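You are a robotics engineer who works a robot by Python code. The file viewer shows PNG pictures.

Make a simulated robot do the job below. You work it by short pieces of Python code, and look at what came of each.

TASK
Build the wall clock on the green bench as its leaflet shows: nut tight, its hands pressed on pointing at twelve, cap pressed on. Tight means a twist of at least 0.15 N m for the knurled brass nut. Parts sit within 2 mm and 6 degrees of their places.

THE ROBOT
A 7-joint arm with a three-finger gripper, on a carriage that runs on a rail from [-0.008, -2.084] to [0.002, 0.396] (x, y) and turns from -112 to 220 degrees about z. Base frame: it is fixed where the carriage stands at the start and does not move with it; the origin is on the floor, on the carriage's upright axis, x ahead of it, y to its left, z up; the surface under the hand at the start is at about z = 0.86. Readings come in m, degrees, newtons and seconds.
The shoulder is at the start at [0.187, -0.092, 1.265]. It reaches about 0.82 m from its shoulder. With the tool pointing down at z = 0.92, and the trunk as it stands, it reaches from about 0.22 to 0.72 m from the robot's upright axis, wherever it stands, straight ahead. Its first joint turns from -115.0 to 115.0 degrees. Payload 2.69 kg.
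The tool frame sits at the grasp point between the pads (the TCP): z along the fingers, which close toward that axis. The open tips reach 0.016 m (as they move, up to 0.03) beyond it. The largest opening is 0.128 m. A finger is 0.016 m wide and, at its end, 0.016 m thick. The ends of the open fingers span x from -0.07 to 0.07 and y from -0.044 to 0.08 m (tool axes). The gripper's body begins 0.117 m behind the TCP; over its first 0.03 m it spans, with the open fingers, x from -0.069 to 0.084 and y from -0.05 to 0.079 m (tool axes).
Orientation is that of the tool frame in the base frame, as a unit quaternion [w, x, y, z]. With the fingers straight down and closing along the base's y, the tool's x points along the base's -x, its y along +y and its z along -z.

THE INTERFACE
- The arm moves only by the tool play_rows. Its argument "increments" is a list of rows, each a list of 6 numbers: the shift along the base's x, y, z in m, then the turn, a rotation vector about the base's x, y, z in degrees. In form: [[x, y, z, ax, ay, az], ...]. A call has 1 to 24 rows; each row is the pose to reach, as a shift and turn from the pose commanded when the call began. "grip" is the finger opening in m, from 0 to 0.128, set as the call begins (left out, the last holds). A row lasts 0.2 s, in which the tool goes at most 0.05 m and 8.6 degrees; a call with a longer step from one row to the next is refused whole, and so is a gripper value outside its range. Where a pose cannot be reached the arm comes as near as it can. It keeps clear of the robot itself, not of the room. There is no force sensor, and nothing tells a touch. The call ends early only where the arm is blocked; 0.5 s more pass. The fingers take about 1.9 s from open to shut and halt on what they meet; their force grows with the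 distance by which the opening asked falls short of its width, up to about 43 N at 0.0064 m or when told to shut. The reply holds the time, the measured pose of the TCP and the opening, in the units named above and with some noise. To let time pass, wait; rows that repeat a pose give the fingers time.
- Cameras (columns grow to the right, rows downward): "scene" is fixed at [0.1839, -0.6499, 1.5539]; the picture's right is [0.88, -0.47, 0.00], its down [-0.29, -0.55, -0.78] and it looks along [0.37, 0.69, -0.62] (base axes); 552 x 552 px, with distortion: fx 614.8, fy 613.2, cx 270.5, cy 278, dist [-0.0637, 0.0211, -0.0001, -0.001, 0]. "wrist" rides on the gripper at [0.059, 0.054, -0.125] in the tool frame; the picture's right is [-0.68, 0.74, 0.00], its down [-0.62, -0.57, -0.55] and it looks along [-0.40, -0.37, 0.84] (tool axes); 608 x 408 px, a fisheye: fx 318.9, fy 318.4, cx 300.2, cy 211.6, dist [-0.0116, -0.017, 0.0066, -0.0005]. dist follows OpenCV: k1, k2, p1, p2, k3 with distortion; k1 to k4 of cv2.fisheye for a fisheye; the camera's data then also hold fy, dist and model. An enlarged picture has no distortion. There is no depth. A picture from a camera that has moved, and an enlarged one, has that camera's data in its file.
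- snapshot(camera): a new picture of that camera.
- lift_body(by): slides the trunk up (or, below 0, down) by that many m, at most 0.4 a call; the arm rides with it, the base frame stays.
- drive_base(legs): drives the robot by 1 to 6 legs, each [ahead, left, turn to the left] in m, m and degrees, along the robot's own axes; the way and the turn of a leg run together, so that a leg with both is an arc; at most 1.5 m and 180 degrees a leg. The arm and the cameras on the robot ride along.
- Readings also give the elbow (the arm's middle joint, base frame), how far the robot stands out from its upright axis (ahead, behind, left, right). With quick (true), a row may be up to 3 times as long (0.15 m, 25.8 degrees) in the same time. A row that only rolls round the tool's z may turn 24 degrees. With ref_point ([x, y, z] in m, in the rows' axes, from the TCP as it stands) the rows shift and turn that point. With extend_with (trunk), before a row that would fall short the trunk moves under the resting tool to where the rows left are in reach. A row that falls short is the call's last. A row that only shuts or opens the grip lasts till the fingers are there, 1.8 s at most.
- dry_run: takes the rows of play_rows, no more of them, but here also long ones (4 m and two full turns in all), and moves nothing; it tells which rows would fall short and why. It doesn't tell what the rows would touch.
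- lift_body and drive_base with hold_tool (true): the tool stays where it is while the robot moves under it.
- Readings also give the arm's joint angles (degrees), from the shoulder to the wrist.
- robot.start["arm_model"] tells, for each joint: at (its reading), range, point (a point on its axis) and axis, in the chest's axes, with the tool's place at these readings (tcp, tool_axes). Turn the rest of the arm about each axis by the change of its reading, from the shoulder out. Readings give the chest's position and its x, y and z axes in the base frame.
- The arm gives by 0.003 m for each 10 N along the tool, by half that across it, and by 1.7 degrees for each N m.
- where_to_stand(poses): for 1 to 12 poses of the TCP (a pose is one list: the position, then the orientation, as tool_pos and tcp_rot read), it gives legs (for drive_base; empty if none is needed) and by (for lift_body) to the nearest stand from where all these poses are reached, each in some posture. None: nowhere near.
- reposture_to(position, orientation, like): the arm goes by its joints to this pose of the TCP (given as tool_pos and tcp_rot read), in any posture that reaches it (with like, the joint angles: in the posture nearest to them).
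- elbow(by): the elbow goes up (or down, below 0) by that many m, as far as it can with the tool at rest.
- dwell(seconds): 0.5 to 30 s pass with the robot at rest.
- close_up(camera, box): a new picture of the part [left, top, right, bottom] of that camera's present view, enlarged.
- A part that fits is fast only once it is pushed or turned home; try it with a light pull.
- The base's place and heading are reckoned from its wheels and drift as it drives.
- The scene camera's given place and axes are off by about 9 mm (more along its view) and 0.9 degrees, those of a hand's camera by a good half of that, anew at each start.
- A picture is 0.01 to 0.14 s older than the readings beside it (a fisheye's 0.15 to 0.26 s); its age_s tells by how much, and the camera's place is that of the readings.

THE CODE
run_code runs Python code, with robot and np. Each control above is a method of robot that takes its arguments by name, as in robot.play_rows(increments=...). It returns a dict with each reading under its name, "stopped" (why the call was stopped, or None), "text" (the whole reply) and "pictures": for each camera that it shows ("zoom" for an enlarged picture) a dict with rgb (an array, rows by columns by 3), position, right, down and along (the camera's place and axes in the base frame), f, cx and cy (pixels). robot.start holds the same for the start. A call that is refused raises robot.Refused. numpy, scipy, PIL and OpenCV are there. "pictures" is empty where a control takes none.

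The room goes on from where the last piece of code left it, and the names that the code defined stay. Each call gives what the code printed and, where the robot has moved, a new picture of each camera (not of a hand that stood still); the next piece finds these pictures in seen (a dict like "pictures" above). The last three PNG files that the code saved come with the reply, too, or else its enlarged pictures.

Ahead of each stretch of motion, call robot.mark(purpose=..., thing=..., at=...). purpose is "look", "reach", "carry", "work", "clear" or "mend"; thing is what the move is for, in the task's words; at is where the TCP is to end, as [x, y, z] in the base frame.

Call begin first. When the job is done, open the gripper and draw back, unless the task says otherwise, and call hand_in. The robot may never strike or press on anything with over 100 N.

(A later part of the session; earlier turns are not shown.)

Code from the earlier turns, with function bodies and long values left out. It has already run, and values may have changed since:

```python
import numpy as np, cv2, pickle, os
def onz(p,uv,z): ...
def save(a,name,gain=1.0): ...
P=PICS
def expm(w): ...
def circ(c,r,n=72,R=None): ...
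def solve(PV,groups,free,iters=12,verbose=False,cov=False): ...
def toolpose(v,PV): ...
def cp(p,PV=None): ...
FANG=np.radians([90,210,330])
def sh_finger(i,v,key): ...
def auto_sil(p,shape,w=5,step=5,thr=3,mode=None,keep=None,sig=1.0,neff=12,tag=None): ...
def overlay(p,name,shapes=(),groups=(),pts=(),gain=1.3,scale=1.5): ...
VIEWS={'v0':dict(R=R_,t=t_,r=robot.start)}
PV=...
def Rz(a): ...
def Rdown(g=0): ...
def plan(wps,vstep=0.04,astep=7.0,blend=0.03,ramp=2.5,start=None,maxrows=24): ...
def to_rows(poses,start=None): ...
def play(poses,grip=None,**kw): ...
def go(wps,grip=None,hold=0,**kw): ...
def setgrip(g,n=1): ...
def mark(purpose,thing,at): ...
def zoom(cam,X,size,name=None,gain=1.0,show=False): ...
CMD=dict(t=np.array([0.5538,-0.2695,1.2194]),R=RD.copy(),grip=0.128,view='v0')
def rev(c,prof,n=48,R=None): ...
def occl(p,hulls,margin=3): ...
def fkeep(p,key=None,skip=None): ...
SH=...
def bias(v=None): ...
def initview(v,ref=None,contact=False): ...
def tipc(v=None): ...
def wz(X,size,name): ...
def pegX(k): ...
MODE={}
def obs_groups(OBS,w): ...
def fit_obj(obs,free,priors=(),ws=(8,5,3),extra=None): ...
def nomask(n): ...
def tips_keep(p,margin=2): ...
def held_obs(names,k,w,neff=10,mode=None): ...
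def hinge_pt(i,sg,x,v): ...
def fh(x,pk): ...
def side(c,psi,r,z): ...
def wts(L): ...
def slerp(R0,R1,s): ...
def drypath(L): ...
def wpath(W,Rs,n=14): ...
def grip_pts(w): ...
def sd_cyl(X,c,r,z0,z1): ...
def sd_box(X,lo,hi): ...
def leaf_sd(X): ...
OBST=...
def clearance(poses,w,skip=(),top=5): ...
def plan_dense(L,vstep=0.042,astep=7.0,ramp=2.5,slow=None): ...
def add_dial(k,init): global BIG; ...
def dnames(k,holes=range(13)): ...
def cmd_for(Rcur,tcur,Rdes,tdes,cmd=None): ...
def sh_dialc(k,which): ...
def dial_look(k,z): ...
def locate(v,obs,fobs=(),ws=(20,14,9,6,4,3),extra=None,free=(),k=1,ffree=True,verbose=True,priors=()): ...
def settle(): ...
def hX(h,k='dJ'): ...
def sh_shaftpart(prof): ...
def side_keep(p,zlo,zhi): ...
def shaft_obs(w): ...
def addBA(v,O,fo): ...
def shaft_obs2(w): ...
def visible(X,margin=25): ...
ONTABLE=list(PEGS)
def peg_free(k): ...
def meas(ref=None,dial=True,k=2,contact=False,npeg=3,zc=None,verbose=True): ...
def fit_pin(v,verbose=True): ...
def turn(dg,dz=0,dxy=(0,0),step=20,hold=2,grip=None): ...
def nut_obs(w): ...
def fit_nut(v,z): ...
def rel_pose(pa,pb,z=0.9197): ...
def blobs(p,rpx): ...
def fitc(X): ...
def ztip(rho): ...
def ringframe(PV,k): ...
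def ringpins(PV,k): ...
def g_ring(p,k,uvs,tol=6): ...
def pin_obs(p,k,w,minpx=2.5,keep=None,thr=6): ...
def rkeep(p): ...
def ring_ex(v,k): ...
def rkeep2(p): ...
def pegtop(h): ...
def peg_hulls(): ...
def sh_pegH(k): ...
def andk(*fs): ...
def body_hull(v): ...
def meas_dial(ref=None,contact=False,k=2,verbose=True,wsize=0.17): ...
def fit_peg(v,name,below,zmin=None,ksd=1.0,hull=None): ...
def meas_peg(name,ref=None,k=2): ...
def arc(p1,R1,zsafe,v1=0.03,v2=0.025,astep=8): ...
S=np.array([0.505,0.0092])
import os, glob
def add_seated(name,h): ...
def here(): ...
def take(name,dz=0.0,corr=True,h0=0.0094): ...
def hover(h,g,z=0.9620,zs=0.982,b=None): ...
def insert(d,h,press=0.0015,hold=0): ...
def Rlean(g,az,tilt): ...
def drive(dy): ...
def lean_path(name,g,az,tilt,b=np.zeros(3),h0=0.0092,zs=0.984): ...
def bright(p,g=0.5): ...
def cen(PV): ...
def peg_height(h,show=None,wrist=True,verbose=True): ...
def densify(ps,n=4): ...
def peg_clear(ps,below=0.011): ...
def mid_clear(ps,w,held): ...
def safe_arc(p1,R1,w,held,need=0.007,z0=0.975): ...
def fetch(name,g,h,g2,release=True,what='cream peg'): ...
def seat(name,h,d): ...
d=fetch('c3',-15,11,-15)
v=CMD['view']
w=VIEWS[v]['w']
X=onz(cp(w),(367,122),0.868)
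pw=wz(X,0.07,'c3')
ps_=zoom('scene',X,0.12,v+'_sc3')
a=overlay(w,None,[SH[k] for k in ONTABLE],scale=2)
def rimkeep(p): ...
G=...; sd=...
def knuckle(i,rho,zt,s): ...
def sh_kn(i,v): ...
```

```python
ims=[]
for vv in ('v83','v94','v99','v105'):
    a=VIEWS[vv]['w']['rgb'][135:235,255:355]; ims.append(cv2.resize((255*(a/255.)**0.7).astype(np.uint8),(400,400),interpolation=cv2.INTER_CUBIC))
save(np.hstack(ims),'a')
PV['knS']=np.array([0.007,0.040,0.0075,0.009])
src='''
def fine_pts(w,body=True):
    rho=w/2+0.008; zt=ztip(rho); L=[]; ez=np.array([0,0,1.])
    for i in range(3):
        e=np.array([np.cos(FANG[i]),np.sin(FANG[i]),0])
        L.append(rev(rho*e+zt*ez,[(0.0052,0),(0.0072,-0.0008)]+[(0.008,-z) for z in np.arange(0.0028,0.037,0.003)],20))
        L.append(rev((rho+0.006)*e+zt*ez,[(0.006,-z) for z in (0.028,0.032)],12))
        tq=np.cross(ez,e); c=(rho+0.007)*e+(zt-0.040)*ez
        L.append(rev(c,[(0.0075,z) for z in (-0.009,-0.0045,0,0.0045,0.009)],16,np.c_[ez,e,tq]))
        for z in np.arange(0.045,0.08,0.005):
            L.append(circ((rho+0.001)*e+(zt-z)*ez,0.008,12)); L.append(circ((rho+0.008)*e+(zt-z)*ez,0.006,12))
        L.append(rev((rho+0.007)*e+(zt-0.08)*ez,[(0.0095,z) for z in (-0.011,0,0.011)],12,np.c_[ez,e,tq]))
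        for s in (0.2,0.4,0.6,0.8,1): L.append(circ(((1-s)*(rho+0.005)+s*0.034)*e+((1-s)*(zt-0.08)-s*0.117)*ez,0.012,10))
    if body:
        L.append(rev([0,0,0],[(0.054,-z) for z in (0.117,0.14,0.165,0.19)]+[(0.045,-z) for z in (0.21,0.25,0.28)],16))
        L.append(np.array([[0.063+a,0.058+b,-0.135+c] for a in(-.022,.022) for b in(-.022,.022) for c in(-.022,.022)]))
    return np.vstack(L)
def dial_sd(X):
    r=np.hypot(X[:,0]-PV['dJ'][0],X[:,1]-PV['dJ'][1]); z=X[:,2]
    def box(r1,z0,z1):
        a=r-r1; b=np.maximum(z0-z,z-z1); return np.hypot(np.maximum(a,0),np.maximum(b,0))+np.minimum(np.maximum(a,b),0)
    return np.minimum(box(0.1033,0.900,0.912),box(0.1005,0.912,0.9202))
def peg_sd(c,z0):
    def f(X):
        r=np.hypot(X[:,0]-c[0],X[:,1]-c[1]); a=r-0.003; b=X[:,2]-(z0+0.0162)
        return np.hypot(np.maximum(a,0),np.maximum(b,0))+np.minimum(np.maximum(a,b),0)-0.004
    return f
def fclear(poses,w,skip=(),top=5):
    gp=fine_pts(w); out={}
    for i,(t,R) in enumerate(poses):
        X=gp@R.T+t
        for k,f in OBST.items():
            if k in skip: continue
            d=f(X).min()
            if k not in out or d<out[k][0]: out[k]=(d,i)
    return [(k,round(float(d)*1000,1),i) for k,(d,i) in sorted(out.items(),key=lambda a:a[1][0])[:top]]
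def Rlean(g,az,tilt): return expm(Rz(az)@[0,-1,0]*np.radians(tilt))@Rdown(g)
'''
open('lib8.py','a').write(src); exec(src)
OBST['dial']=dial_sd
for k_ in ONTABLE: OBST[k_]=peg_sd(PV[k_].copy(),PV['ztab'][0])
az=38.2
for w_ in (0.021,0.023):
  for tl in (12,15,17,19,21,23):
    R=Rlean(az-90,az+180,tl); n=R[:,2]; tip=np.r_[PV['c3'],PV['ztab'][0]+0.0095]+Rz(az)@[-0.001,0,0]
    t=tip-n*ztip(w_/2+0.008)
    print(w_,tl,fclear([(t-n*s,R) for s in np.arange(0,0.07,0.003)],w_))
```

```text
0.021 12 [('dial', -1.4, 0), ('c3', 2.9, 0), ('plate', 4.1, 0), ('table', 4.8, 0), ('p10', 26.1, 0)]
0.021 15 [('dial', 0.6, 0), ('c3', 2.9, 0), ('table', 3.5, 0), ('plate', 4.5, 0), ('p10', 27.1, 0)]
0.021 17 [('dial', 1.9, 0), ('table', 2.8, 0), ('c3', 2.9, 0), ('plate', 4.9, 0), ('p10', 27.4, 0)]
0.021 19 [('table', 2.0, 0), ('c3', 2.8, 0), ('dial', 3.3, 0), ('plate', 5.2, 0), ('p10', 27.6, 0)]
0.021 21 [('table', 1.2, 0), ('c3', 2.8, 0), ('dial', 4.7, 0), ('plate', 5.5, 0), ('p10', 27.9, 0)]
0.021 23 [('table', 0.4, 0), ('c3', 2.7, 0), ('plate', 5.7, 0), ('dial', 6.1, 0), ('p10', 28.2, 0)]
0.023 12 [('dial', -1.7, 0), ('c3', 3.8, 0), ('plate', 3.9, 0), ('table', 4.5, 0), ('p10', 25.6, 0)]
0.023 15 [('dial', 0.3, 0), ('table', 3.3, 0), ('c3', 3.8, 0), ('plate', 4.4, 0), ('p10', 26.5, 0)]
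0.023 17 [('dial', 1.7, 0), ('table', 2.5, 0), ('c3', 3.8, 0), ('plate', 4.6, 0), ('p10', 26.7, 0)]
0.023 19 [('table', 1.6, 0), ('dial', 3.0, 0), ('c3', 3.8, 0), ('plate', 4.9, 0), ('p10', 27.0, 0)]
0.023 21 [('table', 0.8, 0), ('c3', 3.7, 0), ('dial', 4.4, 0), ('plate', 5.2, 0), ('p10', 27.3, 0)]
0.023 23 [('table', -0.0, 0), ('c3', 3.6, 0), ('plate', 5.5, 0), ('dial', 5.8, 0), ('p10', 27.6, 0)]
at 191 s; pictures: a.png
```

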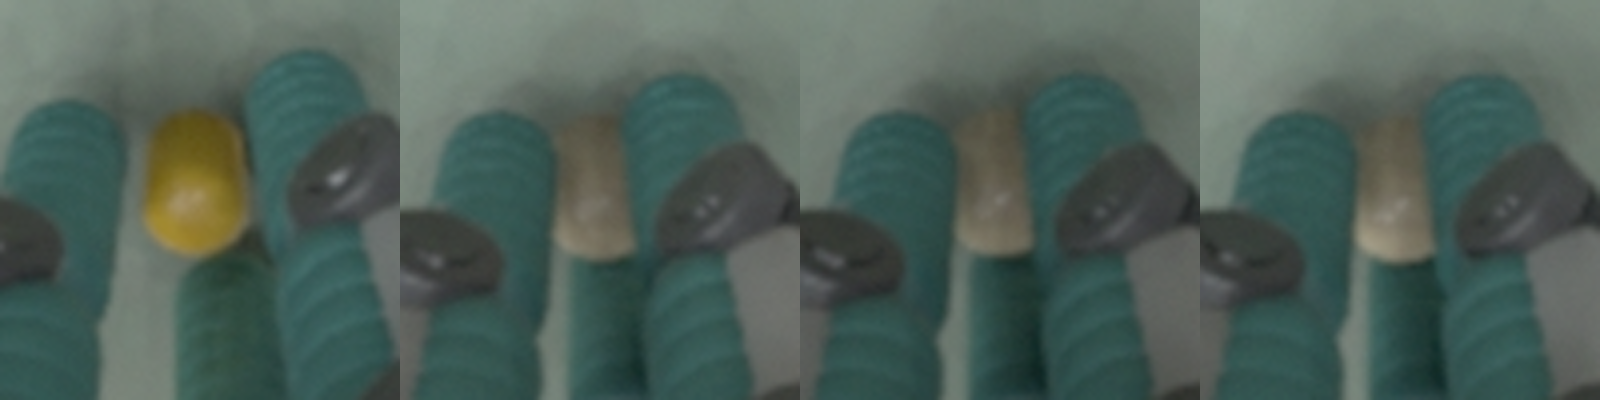

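```python
R1=Rlean(az-90,az+180,20); n=R1[:,2]; tipT=np.r_[PV['c3'],PV['ztab'][0]+0.0095]+Rz(az)@[-0.001,0,0]; tT=tipT-n*ztip(0.019)
ps=plan([(CMD['t']+[0.012,0.009,0.016],None,0.02),(tT-n*0.075,R1,0.03),(tT-n*0.012,R1,0.025)],blend=[0.012,0.02],astep=8,ramp=1.5)
print(len(ps),fclear(densify(ps),0.022,top=6),robot.dry_run(increments=to_rows(ps))['text'])
print([np.round(p[0],3).tolist() for p in ps])
```

```text
11 [('dial', 5.1, 41), ('c3', 6.5, 43), ('p12', 9.1, 0), ('table', 12.7, 43), ('p10', 14.1, 5), ('plate', 17.0, 43)] every row is in reach
[[0.57, 0.048, 0.967], [0.58, 0.056, 0.976], [0.587, 0.063, 0.976], [0.595, 0.072, 0.974], [0.603, 0.08, 0.973], [0.611, 0.089, 0.971], [0.617, 0.095, 0.967], [0.62, 0.1, 0.956], [0.614, 0.096, 0.935], [0.609, 0.091, 0.915], [0.607, 0.09, 0.908]]
at 191 s; pictures: scene, wrist
```

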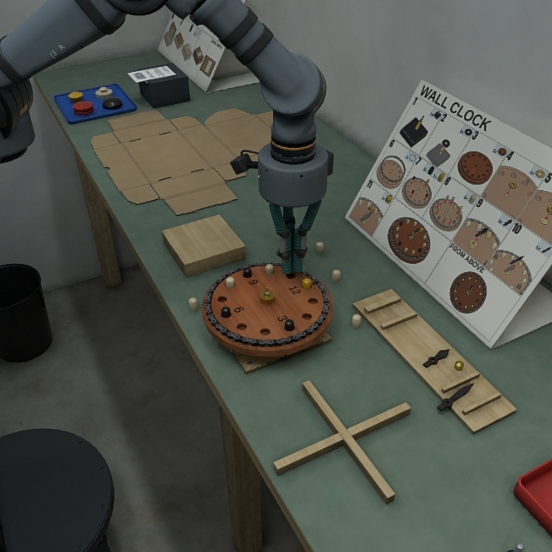

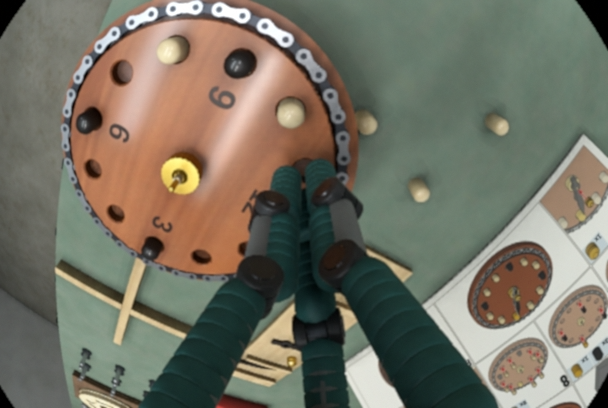

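```python
off=Rz(az)@[0.001,0,0]
ps=plan([(CMD['t']+[0.012,0.009,0.016],None,0.02),(tT-n*0.075+off,R1,0.03),(tT-n*0.012+off,R1,0.025)],blend=[0.012,0.02],astep=8,ramp=1.5)
mark('mend','dropped cream peg',tT)
play(ps+[ps[-1]]*2,0.022)
src='''
def meas_low(name,k=2.5,others=2,fit=False):
    """hand low beside the dial: ring pins, rim and pegs as landmarks"""
    v=CMD['view']; initview(v,None); tc=tipc(v)
    zoom('scene',tc+[0,0,0.015],0.10,v+'_sf'); wz(tc+[0,0,0.002],0.06,'wf'); wz(0.5*tc+0.5*np.r_[S,0.92],0.2,'d')
    pw=P[v+'_d']; kw=andk(fkeep(pw),occl(pw,peg_hulls(),3)); ks=andk(tips_keep(P[v+'_wf'],3),occl(P[v+'_wf'],[SH['dJall'][0](PV)],4))
    L=sorted([k_ for k_ in ONTABLE if k_!=name and visible(pegX(k_)) and peg_free(k_)],key=lambda k_:np.linalg.norm(pegX(k_)-tc))[:others]
    O={}
    for k_ in L: wz(pegX(k_),0.08,k_); O[v+'_'+k_]=[k_]
    sfk=occl(P[v+'_sf'],[SH['dJall'][0](PV)]+peg_hulls(),4)
    def ex(w):
        G=[pin_obs(pw,'ringJ',min(w,12),keep=kw),auto_sil(pw,SH['dJall'],w=w,step=8,thr=2,mode=(-0.8,0.6,0.3),keep=kw,sig=1.0,neff=8,tag=('w','all'))]
        if name: G.append(auto_sil(P[v+'_wf'],SH[name],w=w,step=3,thr=2,mode=MODE[name],keep=ks,sig=1.0,neff=12,tag=('w',name)))
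        for i in range(3): G.append(auto_sil(P[v+'_sf'],sh_finger(i,v,'f_'+v),w=min(w,10),step=5,thr=2,keep=andk(fkeep(P[v+'_sf'],None,i),sfk),sig=1.0,neff=8,tag=('s',i)))
        return G
    G=locate(v,O,[v+'_wf'],extra=ex,k=k,verbose=False,ws=(30,22,16,10,6,4,3))
    b=bias(v); print(v,'tip',tipc(v),'bias',(b[0]*1000).round(2),b[1].round(2),'|',' '.join('%s:%d/%.1f'%(g['tag'][-1],len(g['pts']),np.median(abs(g['f'](PV)))) for g in G))
    sh=[SH[name]] if name else []
    a=overlay(P[v+'_wf'],None,sh,G,gain=1.3,scale=1); b=overlay(P[v+'_sf'],None,sh,G,gain=1.6,scale=608/552); c=overlay(pw,None,[SH['dJall']],G,gain=1.3,scale=1)
    save(np.hstack([a,b[:608,:608],cv2.resize(c,(608,608))]),'o1'); return v
'''
open('lib8.py','a').write(src); exec(src)
v=meas_low('c3')
print('to go',((tipT-tipc())*1000).round(1),'along',(tipT-tipc())@n)
```

```text
v107 t=193.6 stop: None cmd [0.6074 0.0901 0.9082] read-cmd [0.4 0.5 0.7] cam-cmd [0.6 1.2 2.5] rot [ 0.06 -0.15  0.15] w 0.0214 q [14.0, 2.7, 71.2, 55.5, -39.7, 78.2, 21.8] chest [0.001, 0.3274, 1.2242]
v107 tip [0.6003 0.0842 0.8811] bias [0.72 0.07 0.31] [0.41 0.03 0.18] | c5:103/0.5 c8:73/0.5 0:38/0.3 1:36/0.2 2:51/0.4 wrist:20/0.4 all:58/0.5 c3:114/2.0 0:18/0.2 1:10/0.4 2:12/0.4
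to go [ -4.8  -3.5 -11.8] along 0.013143286503007568
at 194 s; pictures: scene, wrist, o1.png
```

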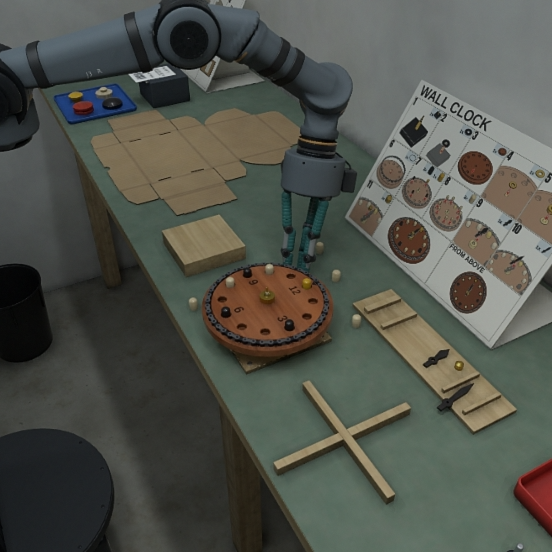

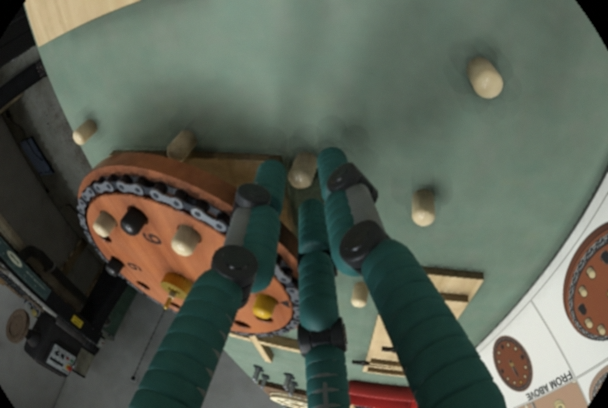

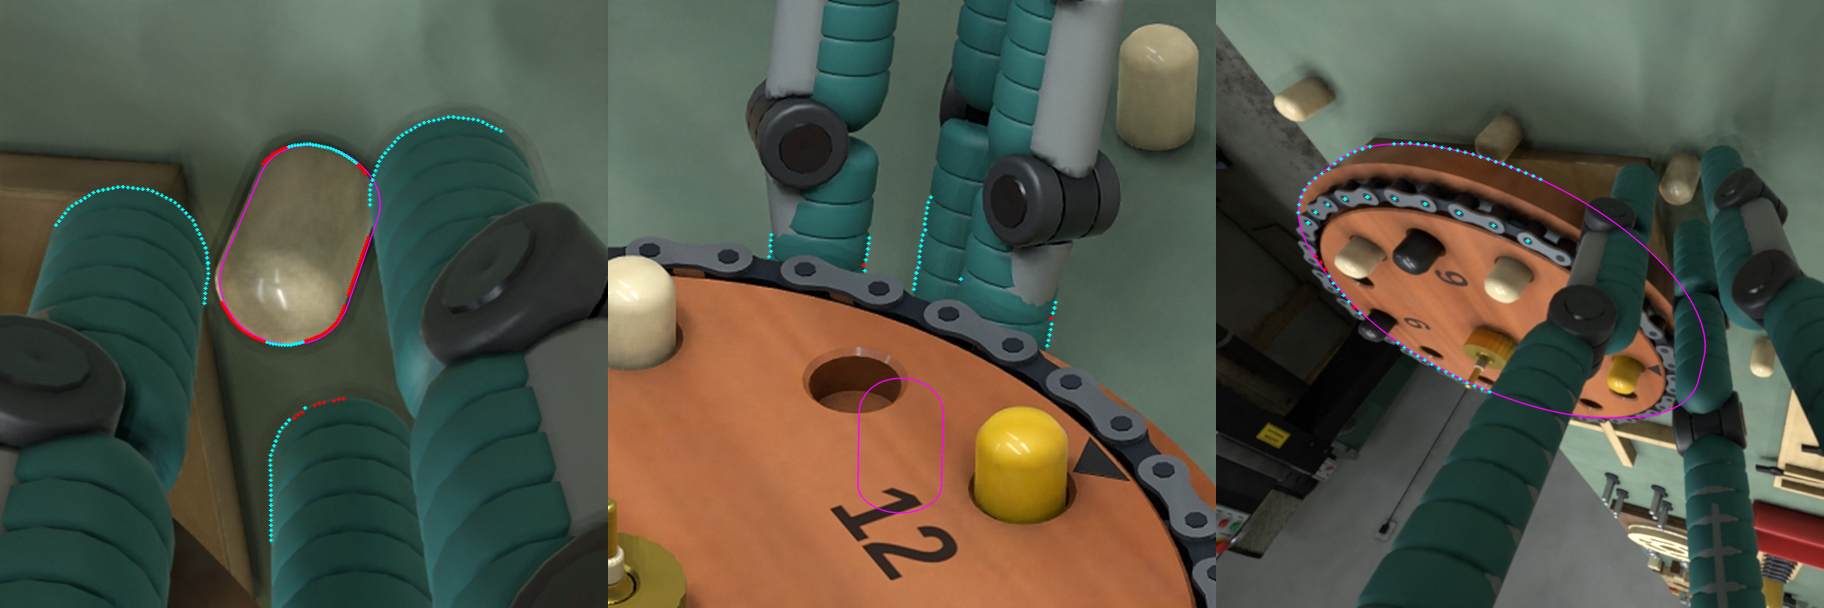

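```python
wz(pegX('c8'),0.08,'c8'); wz(np.r_[0.55,0.09,0.865],0.13,'plate'); save(P[v+'_plate'],'b',1.8)
dlt=tipT-tipc()
go([(CMD['t']+dlt,None)],vstep=0.008,ramp=1)
setgrip(0.0105,2)
v=meas_low(None)
save(bright(P[v+'_wf'],0.7),'a')
print(CMD['last']['width'],((tipc()-np.r_[PV['c3'],PV['ztab'][0]])*1000).round(1))
```

```text
v108 t=194.5 stop: None cmd [0.6026 0.0867 0.8964] read-cmd [ 1.  -0.9  0.4] cam-cmd [0.8 2.5 1.1] rot [ 0.08 -0.06  0.24] w 0.0214 q [14.2, 3.1, 71.9, 57.2, -39.1, 75.2, 23.2] chest [0.0011, 0.3273, 1.2242]
v109 t=195.5 stop: None cmd [0.6026 0.0867 0.8964] read-cmd [ 0.9 -0.7  2. ] cam-cmd [0.1 1.3 3.1] rot [ 0.11 -0.24  0.17] w 0.0138 q [14.2, 3.1, 71.8, 57.3, -39.1, 75.2, 23.1] chest [0.0009, 0.3275, 1.2242]
v109 tip [0.5953 0.0811 0.8701] bias [0.31 0.21 0.55] [ 0.51 -0.04  0.18] | c5:100/0.3 c8:78/0.8 0:32/0.3 2:49/0.5 wrist:20/0.4 all:61/0.4 0:3/1.0
0.0138 [-1.  -0.3 10.3]
at 196 s; pictures: scene, wrist, b.png, o1.png, a.png
```

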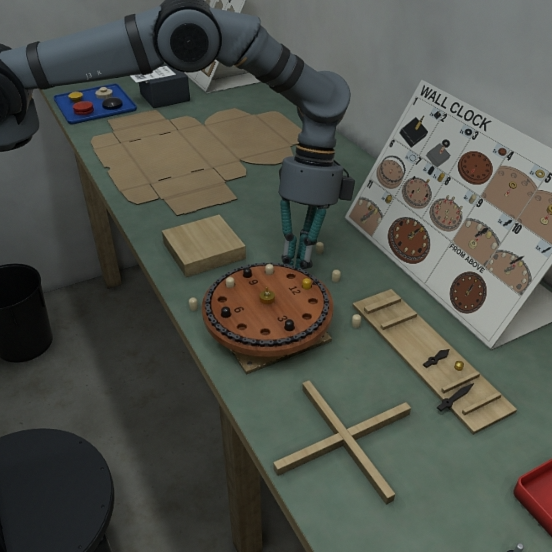

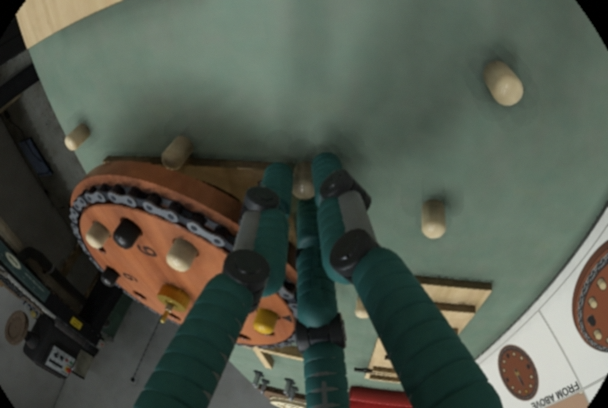

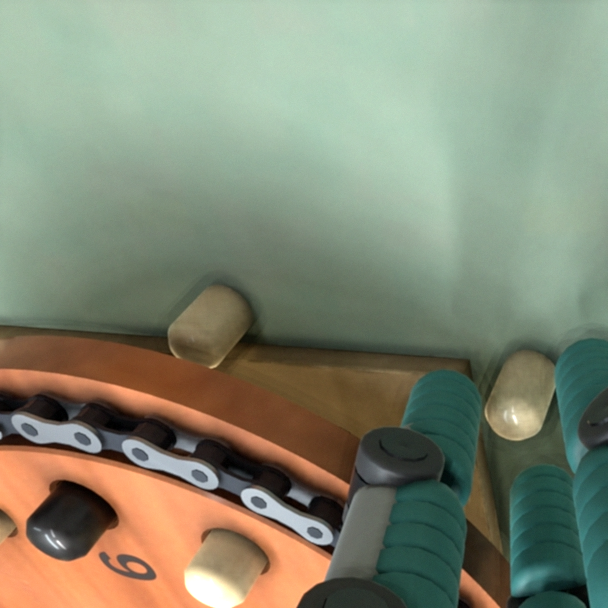

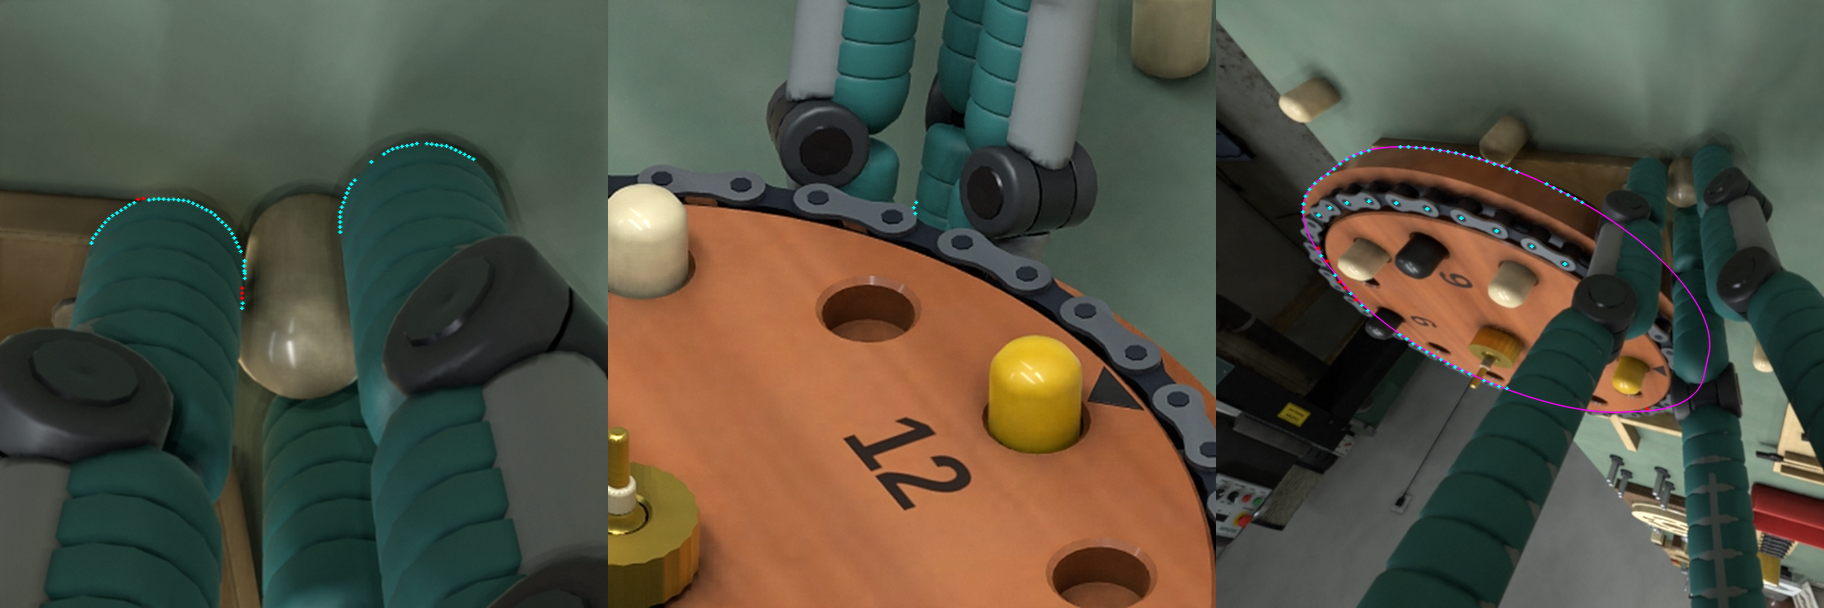

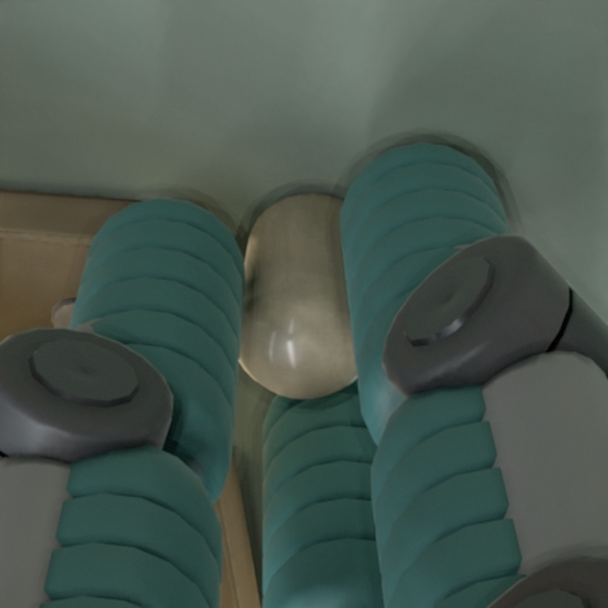

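```python
ONTABLE.remove('c3'); OBST.pop('c3')
t1,R2=hover(11,-20,b=np.array([0,-0.0003,0]),z=0.963)
p0=CMD['t'].copy()
ps=plan([(p0-n*0.08+off,None,0.03),(np.r_[t1[:2],0.981],R2,0.03),(t1,R2,0.02)],blend=[0.015,0.011],astep=8,ramp=1.5)
c=fclear(densify(ps),0.0138,top=5); pc=peg_clear(ps,0.0095); dr=robot.dry_run(increments=to_rows(ps))['text']; print(len(ps),c,pc,dr)
assert c[0][1]>2.5 and dr.startswith('every') and all(x[1]>4 for x in pc if x[0] not in('table',))
mark('carry','cream peg to hole 11',np.r_[t1[:2],0.949])
play(ps+[ps[-1]]*2)
v=meas_dial(ref=None,k=2.5); d=fit_peg(v,'c3',0.009)
print('peg-hole',((d[:3]-hX(11))*1000).round(2),'tip-hole',((tipc(v)-hX(11))*1000).round(2))
```

```text
10 [('table', 5.1, 0), ('dial', 5.2, 0), ('plate', 8.0, 0), ('p12', 10.3, 36), ('p10', 15.0, 34)] [('table', 3.4, 0.0), ('dial', 5.0, 9.75), ('plate', 6.1, 0.0), ('puck', 19.2, 9.75), ('p10', 22.8, 8.5), ('p12', 24.3, 8.75), ('nut', 52.8, 9.0), ('p9', 55.5, 8.75)] every row is in reach
v110 t=198.0 stop: None cmd [0.5669 0.0456 0.963 ] read-cmd [-1.3  0.1 -0.1] cam-cmd [-2.8  0.4  0.8] rot [ 0.18 -0.32  0.13] w 0.0138 q [26.5, 3.7, 48.2, 89.0, -12.8, 50.0, -23.7] chest [0.0009, 0.3275, 1.2242]
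v110 tip [0.5659 0.0459 0.9345] bias [-1.23  0.19 -0.32] [ 0.24 -0.57  0.43] dial [0.5052 0.0097 0.919 ] [0.02 0.01 0.02] ring [-0.6  1. ] | 0:41/0.4 2:52/0.3 0:4/1.8 1:58/0.6 2:57/0.5 scene:82/0.4 wrist:32/0.4 out:86/0.1 all:57/0.2
  peg bottom [0.5661 0.0462 0.9248] tilt [ 2.  -1.4] below tips 9.7 sd [0.07 0.07 0.06] wf:48/0.3 sf:37/0.4
peg-hole [-0.81  0.92  5.78] tip-hole [-0.95  0.59 15.5 ]
at 198 s; pictures: scene, wrist, o1.png
```

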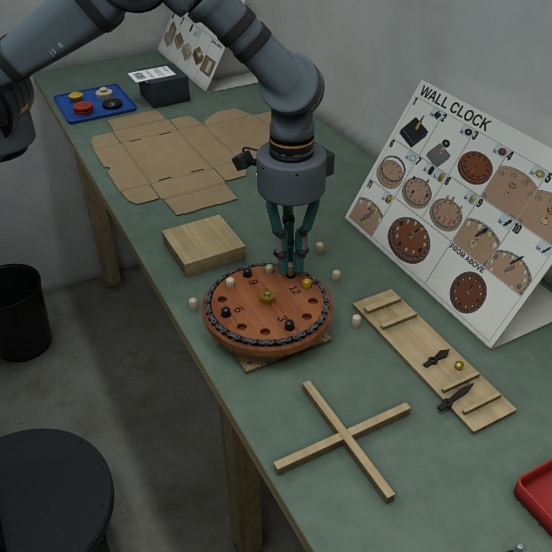

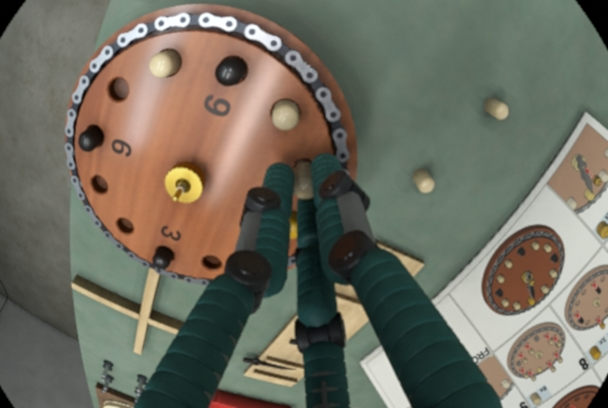

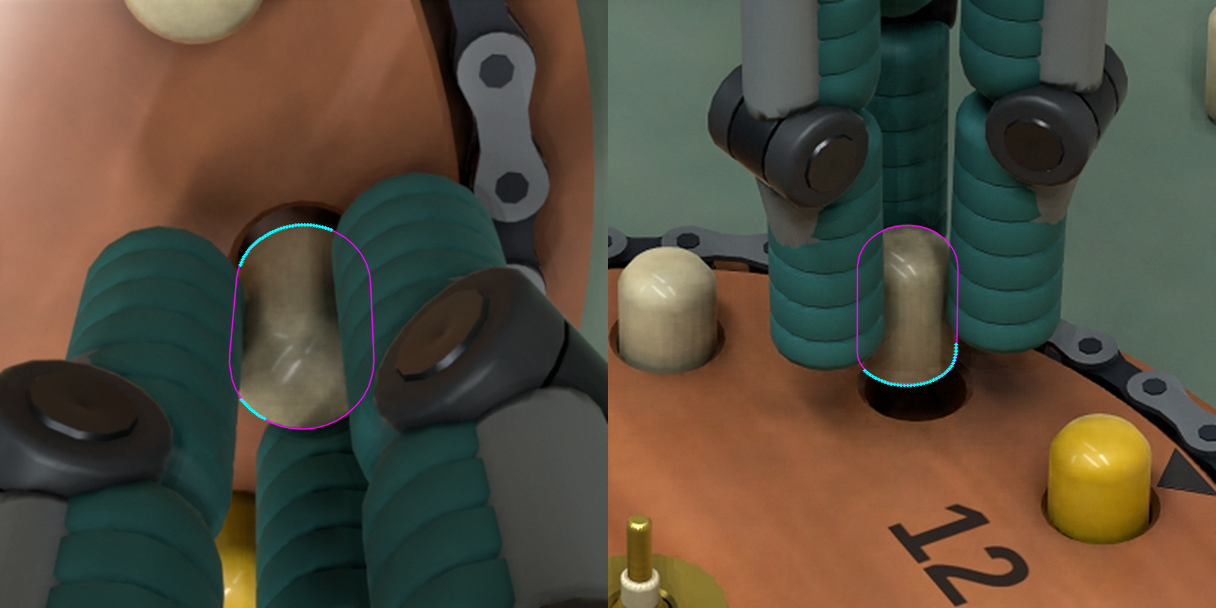

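```python
src='''
def take(name,corr=False):
    r=play([here()],0.0105); ONTABLE.remove(name); OBST.pop(name,None); return r
def seat(name,h,d):
    below=tipc()[2]-d[2]
    mark('work','press cream peg into hole %d'%h,np.r_[hX(h)[:2],0.949])
    insert(d,h,0.0009,hold=1)
    v=meas_dial(ref=None,contact=True,k=3)
    zb=tipc(v)[2]-below; print('  seated bottom %.4f'%zb)
    assert zb<0.9131
    add_seated(name,h)
def fetch(name,g,h,g2,release=True,what='cream peg',b=(0.0005,0.001),wrel=0.023,need=0.007):
    if release:
        mark('clear','peg in its hole',np.r_[CMD['t'][:2],0.975]); setgrip(wrel)
    t1=np.r_[PV[name][:2]-b,0.8985]; mark('reach',what,t1)
    ob=OBST.pop(name); ps=safe_arc(t1,Rdown(g),0.023,False,need=need); OBST[name]=ob
    play(ps+[ps[-1]]*2)
    v=meas_peg(name,ref=None,k=2.5); os.replace('o1.png','o0.png')
    e=tipc()-np.r_[PV[name][:2],PV['ztab'][0]+0.0092]
    assert np.abs(e).max()<0.0035
    if e[2]>0.0012 or e[2]<-0.0014 or np.linalg.norm(e[:2])>0.0025: play([(CMD['t']-e,CMD['R'].copy())]); e=e*0
    r=take(name); assert 0.0125<r['width']<0.0150
    return carry(name,h,g2,0.0101+e[2],what)
def carry(name,h,g2,below=0.0101,what='cream peg'):
    t1,R1=hover(h,g2,b=np.zeros(3),z=0.9625); mark('carry','%s to hole %d'%(what,h),np.r_[t1[:2],0.949])
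    ps=safe_arc(t1,R1,0.013,True,z0=0.979)
    r=play(ps+[ps[-1]]*2); assert r['width']>0.012,'lost it'
    v=meas_dial(ref=None,k=2.5); d=fit_peg(v,name,below)
    print('peg-hole',((d[:3]-hX(h))*1000).round(2),'tip-hole',((tipc(v)-hX(h))*1000).round(2))
    return d
'''
open('lib8.py','a').write(src); exec(src)
seat('c3',11,d)
d=fetch('c4',-25,2,-35)
```

```text
v111 t=199.1 stop: None cmd [0.5677 0.0447 0.949 ] read-cmd [-0.4 -1.6  0.2] cam-cmd [-1.9  0.1  1.1] rot [ 0.05 -0.55 -0.06] w 0.0138 q [26.5, 3.9, 50.1, 88.4, -12.3, 48.1, -23.2] chest [-0.0001, 0.3275, 1.2255]
v111 tip [0.5673 0.0446 0.9201] bias [-0.15 -0.1  -0.57] [0.02 0.51 0.06] dial [0.5053 0.0096 0.9191] [-0.14 -0.03  0.06] ring [-0.4  1.1] | 0:40/0.6 2:52/0.6 0:4/0.9 1:49/0.6 2:53/0.9 scene:80/0.2 wrist:34/0.7 out:86/0.3 all:56/0.5
  seated bottom 0.9104
v112 t=199.9 stop: None cmd [0.5677 0.0447 0.949 ] read-cmd [ 0.  -1.2  1.2] cam-cmd [-0.1  0.7  0.5] rot [ 0.11 -0.45 -0.02] w 0.0224 q [26.4, 3.9, 50.2, 88.4, -12.3, 48.1, -23.1] chest [0.0004, 0.3272, 1.2254]
  arc z 0.983 rows 10 clear 9.8 p12 ends [('table', 9.4, 0), ('c5', 58.6, 0), ('leaf', 81.3, 0)] every row is in reach
v113 t=202.4 stop: None cmd [0.6858 0.1467 0.8985] read-cmd [ 0.3 -0.5 -1.6] cam-cmd [ 0.2  0.8 -1.4] rot [-0.1  -0.35  0.24] w 0.0229 q [16.3, -0.3, 71.0, 54.6, -17.1, 63.5, -8.6] chest [0.0014, 0.328, 1.2248]
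v113 tip [0.6861 0.1473 0.8674] bias [ 0.33  0.61 -1.91] [-0.01  0.05  0.24] tip-peg [-0.2 -0.4  7.7] | c8:76/0.4 0:31/0.2 1:36/0.4 2:48/0.4 0:23/0.2 1:46/0.8 2:33/0.6 c4:155/0.6
v114 t=202.9 stop: None cmd [0.686  0.1471 0.9   ] read-cmd [-0.3  0.5 -0.6] cam-cmd [ 0.2  0.3 -0.4] rot [ 0.   -0.41  0.24] w 0.0226 q [16.3, -0.3, 70.6, 54.9, -17.2, 63.6, -8.6] chest [0.0012, 0.328, 1.2248]
v115 t=204.0 stop: None cmd [0.686  0.1471 0.9   ] read-cmd [-0.3  0.5 -0.6] cam-cmd [ 0.1  0.3 -0.4] rot [ 0.   -0.4   0.24] w 0.014 q [16.3, -0.3, 70.6, 55.0, -17.1, 63.6, -8.6] chest [0.0013, 0.3279, 1.2248]
  arc z 0.979 rows 11 clear 7.7 p12 ends [('p3', 10.5, 0), ('dial', 13.6, 0), ('puck', 27.8, 0)] every row is in reach
v116 t=206.7 stop: None cmd [ 0.5407 -0.0522  0.9625] read-cmd [-1.5 -0.7 -1.9] cam-cmd [-1.4  0.6 -0.4] rot [-0.02 -0.08  0.12] w 0.014 q [35.0, 4.6, 54.2, 75.7, -15.6, 58.6, -20.5] chest [-0.0007, 0.3279, 1.224]
v116 tip [ 0.5393 -0.052   0.9331] bias [-1.47  0.27 -1.13] [-0.09 -0.02  0.18] dial [0.5052 0.0096 0.919 ] [-0.11  0.01  0.04] ring [-0.4  0.9] | 0:40/0.3 1:5/1.8 2:52/0.4 0:3/0.5 1:54/0.3 2:55/0.3 scene:68/0.1 wrist:34/0.1 out:86/0.1 all:83/0.1
  peg bottom [ 0.5394 -0.052   0.9222] tilt [-0.2 -0.6] below tips 10.9 sd [0.07 0.07 0.06] wf:51/0.1 sf:36/0.1
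peg-hole [-1.23  0.08  3.22] tip-hole [-1.39  0.16 14.09]
at 207 s; pictures: scene, wrist, o0.png, o1.png
```

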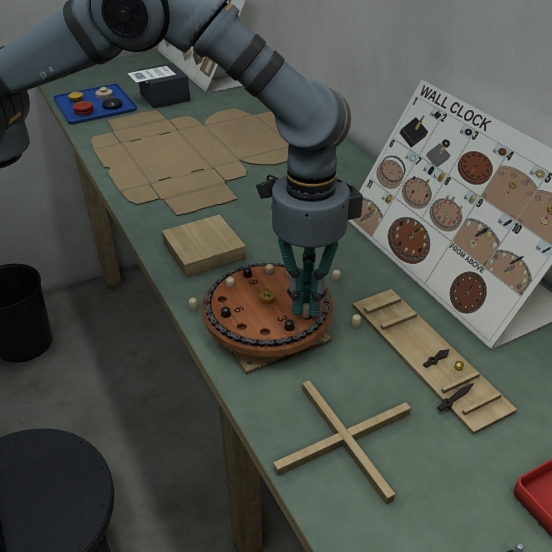

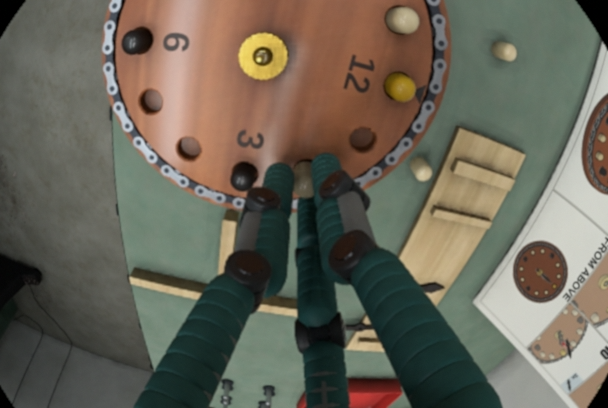

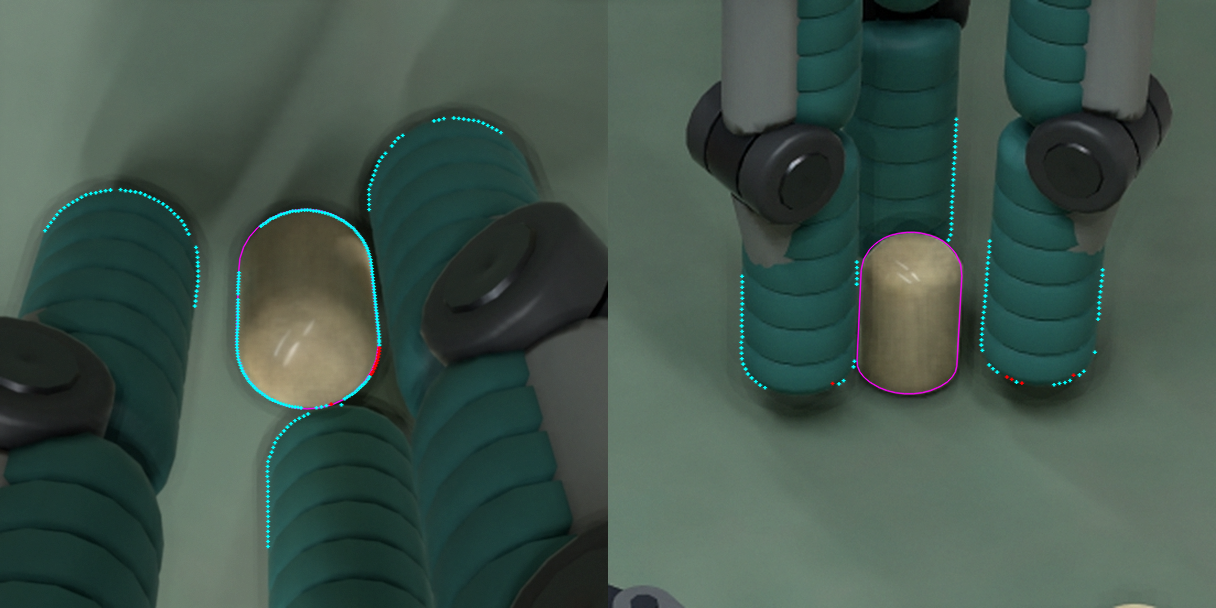

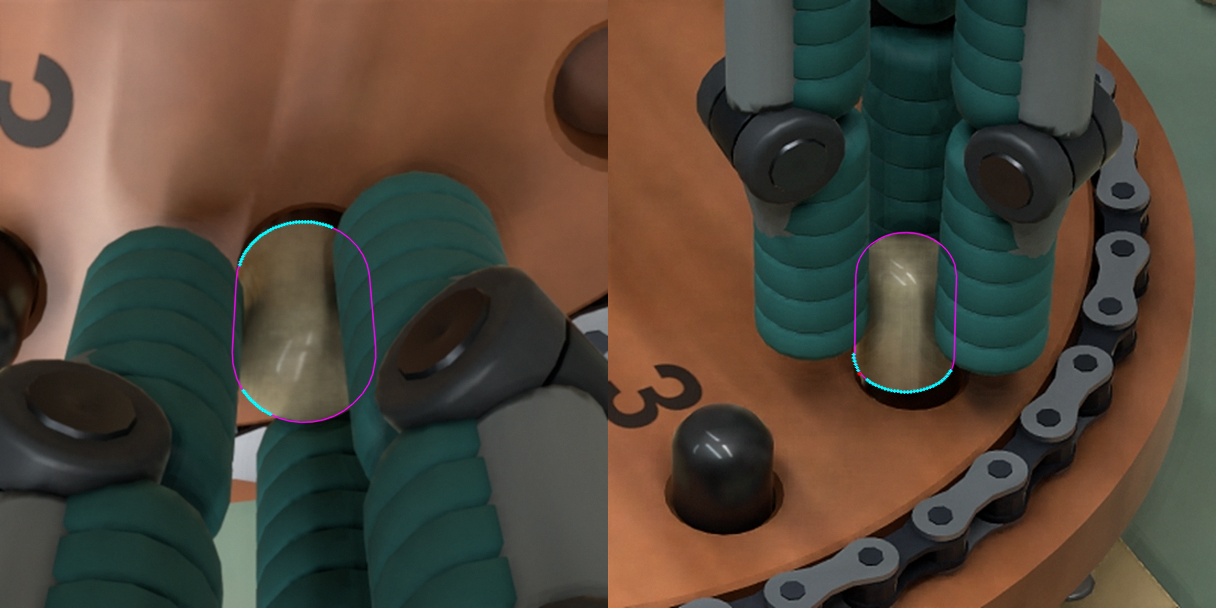

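```python
save(np.hstack([peg_height(h) for h in (10,11,12)]),'a')
seat('c4',2,d)
d=fetch('c5',-30,1,-38,wrel=0.022,need=0.006)
```

```text
hole 10 c2 off [ 0.11 -0.05] bottom z 0.9127 +-0.22 tilt [0.3 0.3] scene:90/0.3
hole 11 c3 off [0. 0.] bottom z 0.9118 +-3.00 tilt [0. 0.] 
hole 12 gold off [-0.01  0.15] bottom z 0.9123 +-0.64 tilt [-0.7  0. ] wrist:76/0.3
v117 t=207.8 stop: None cmd [ 0.5419 -0.0523  0.9511] read-cmd [0.4 0.3 1.1] cam-cmd [-0.4  0.9  0.4] rot [-0.11 -0.19  0.11] w 0.0137 q [34.8, 4.7, 55.7, 75.4, -15.2, 57.2, -19.9] chest [-0.0009, 0.3281, 1.2241]
v117 tip [ 0.5413 -0.0516  0.923 ] bias [-0.68  0.65  0.21] [-0.04 -0.02  0.14] dial [0.5052 0.0097 0.919 ] [0.09 0.03 0.05] ring [-0.4  0.9] | 0:40/0.4 1:4/1.5 2:52/0.3 0:5/1.1 1:51/0.4 2:55/0.5 scene:64/0.2 wrist:34/0.1 out:86/0.1 all:91/0.2
  seated bottom 0.9121
v118 t=208.4 stop: None cmd [ 0.5419 -0.0523  0.9511] read-cmd [-1.   1.  -1.3] cam-cmd [-0.6  2.1 -0.1] rot [ 0.05 -0.15  0.05] w 0.0214 q [34.8, 4.7, 55.7, 75.5, -15.1, 57.0, -19.8] chest [-0.0005, 0.3279, 1.2239]
  arc z 0.979 rows 10 clear 6.3 p2 ends [('table', 9.4, 0), ('dial', 31.3, 0), ('p11', 57.5, 0)] every row is in reach
v119 t=211.0 stop: None cmd [0.6682 0.0608 0.8985] read-cmd [-0.8  0.7 -0.6] cam-cmd [-1.9 -1.  -0.8] rot [ 0.22 -0.28  0.33] w 0.0214 q [24.6, -1.0, 75.1, 45.0, -19.1, 70.4, -13.6] chest [-0.0007, 0.3279, 1.224]
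v119 tip [0.6679 0.0616 0.8687] bias [-0.12  0.76 -0.7 ] [0.16 0.27 0.45] tip-peg [-0.8 -0.2  8.9] | 0:37/0.3 1:36/0.3 2:48/0.5 0:23/0.2 1:52/0.8 2:53/0.7 c5:121/0.4
v120 t=211.9 stop: None cmd [0.6682 0.0608 0.8985] read-cmd [-0.7  0.8 -0.7] cam-cmd [-1.8 -0.9 -0.9] rot [ 0.21 -0.31  0.33] w 0.0134 q [24.6, -1.0, 75.1, 45.1, -19.0, 70.3, -13.5] chest [-0.0006, 0.328, 1.224]
  arc z 0.979 rows 8 clear 7.7 p12 ends [('p12', 8.3, 0), ('dial', 13.6, 0), ('p2', 15.8, 0)] every row is in reach
v121 t=214.1 stop: None cmd [ 0.5669 -0.0258  0.9625] read-cmd [-2.2  1.  -0.5] cam-cmd [-2.9 -0.  -0.1] rot [-0.03 -0.08 -0.16] w 0.0134 q [31.1, 5.2, 55.2, 73.5, -16.0, 60.1, -14.5] chest [-0.0006, 0.3278, 1.224]
v121 tip [ 0.5656 -0.0252  0.9332] bias [-1.34  0.51 -1.07] [ 0.15  0.04 -0.  ] dial [0.5052 0.0099 0.919 ] [0.17 0.01 0.03] ring [-0.3  0.8] | 0:41/0.3 2:52/0.4 0:4/2.0 1:55/0.3 2:55/0.3 scene:72/0.1 wrist:34/0.1 out:86/0.1 all:76/0.2
  peg bottom [ 0.5655 -0.0252  0.9235] tilt [0.4 0. ] below tips 9.7 sd [0.07 0.07 0.05] wf:47/0.2 sf:36/0.1
peg-hole [-1.45  0.4   4.54] tip-hole [-1.38  0.37 14.21]
at 214 s; pictures: scene, wrist, a.png, o0.png, o1.png
```

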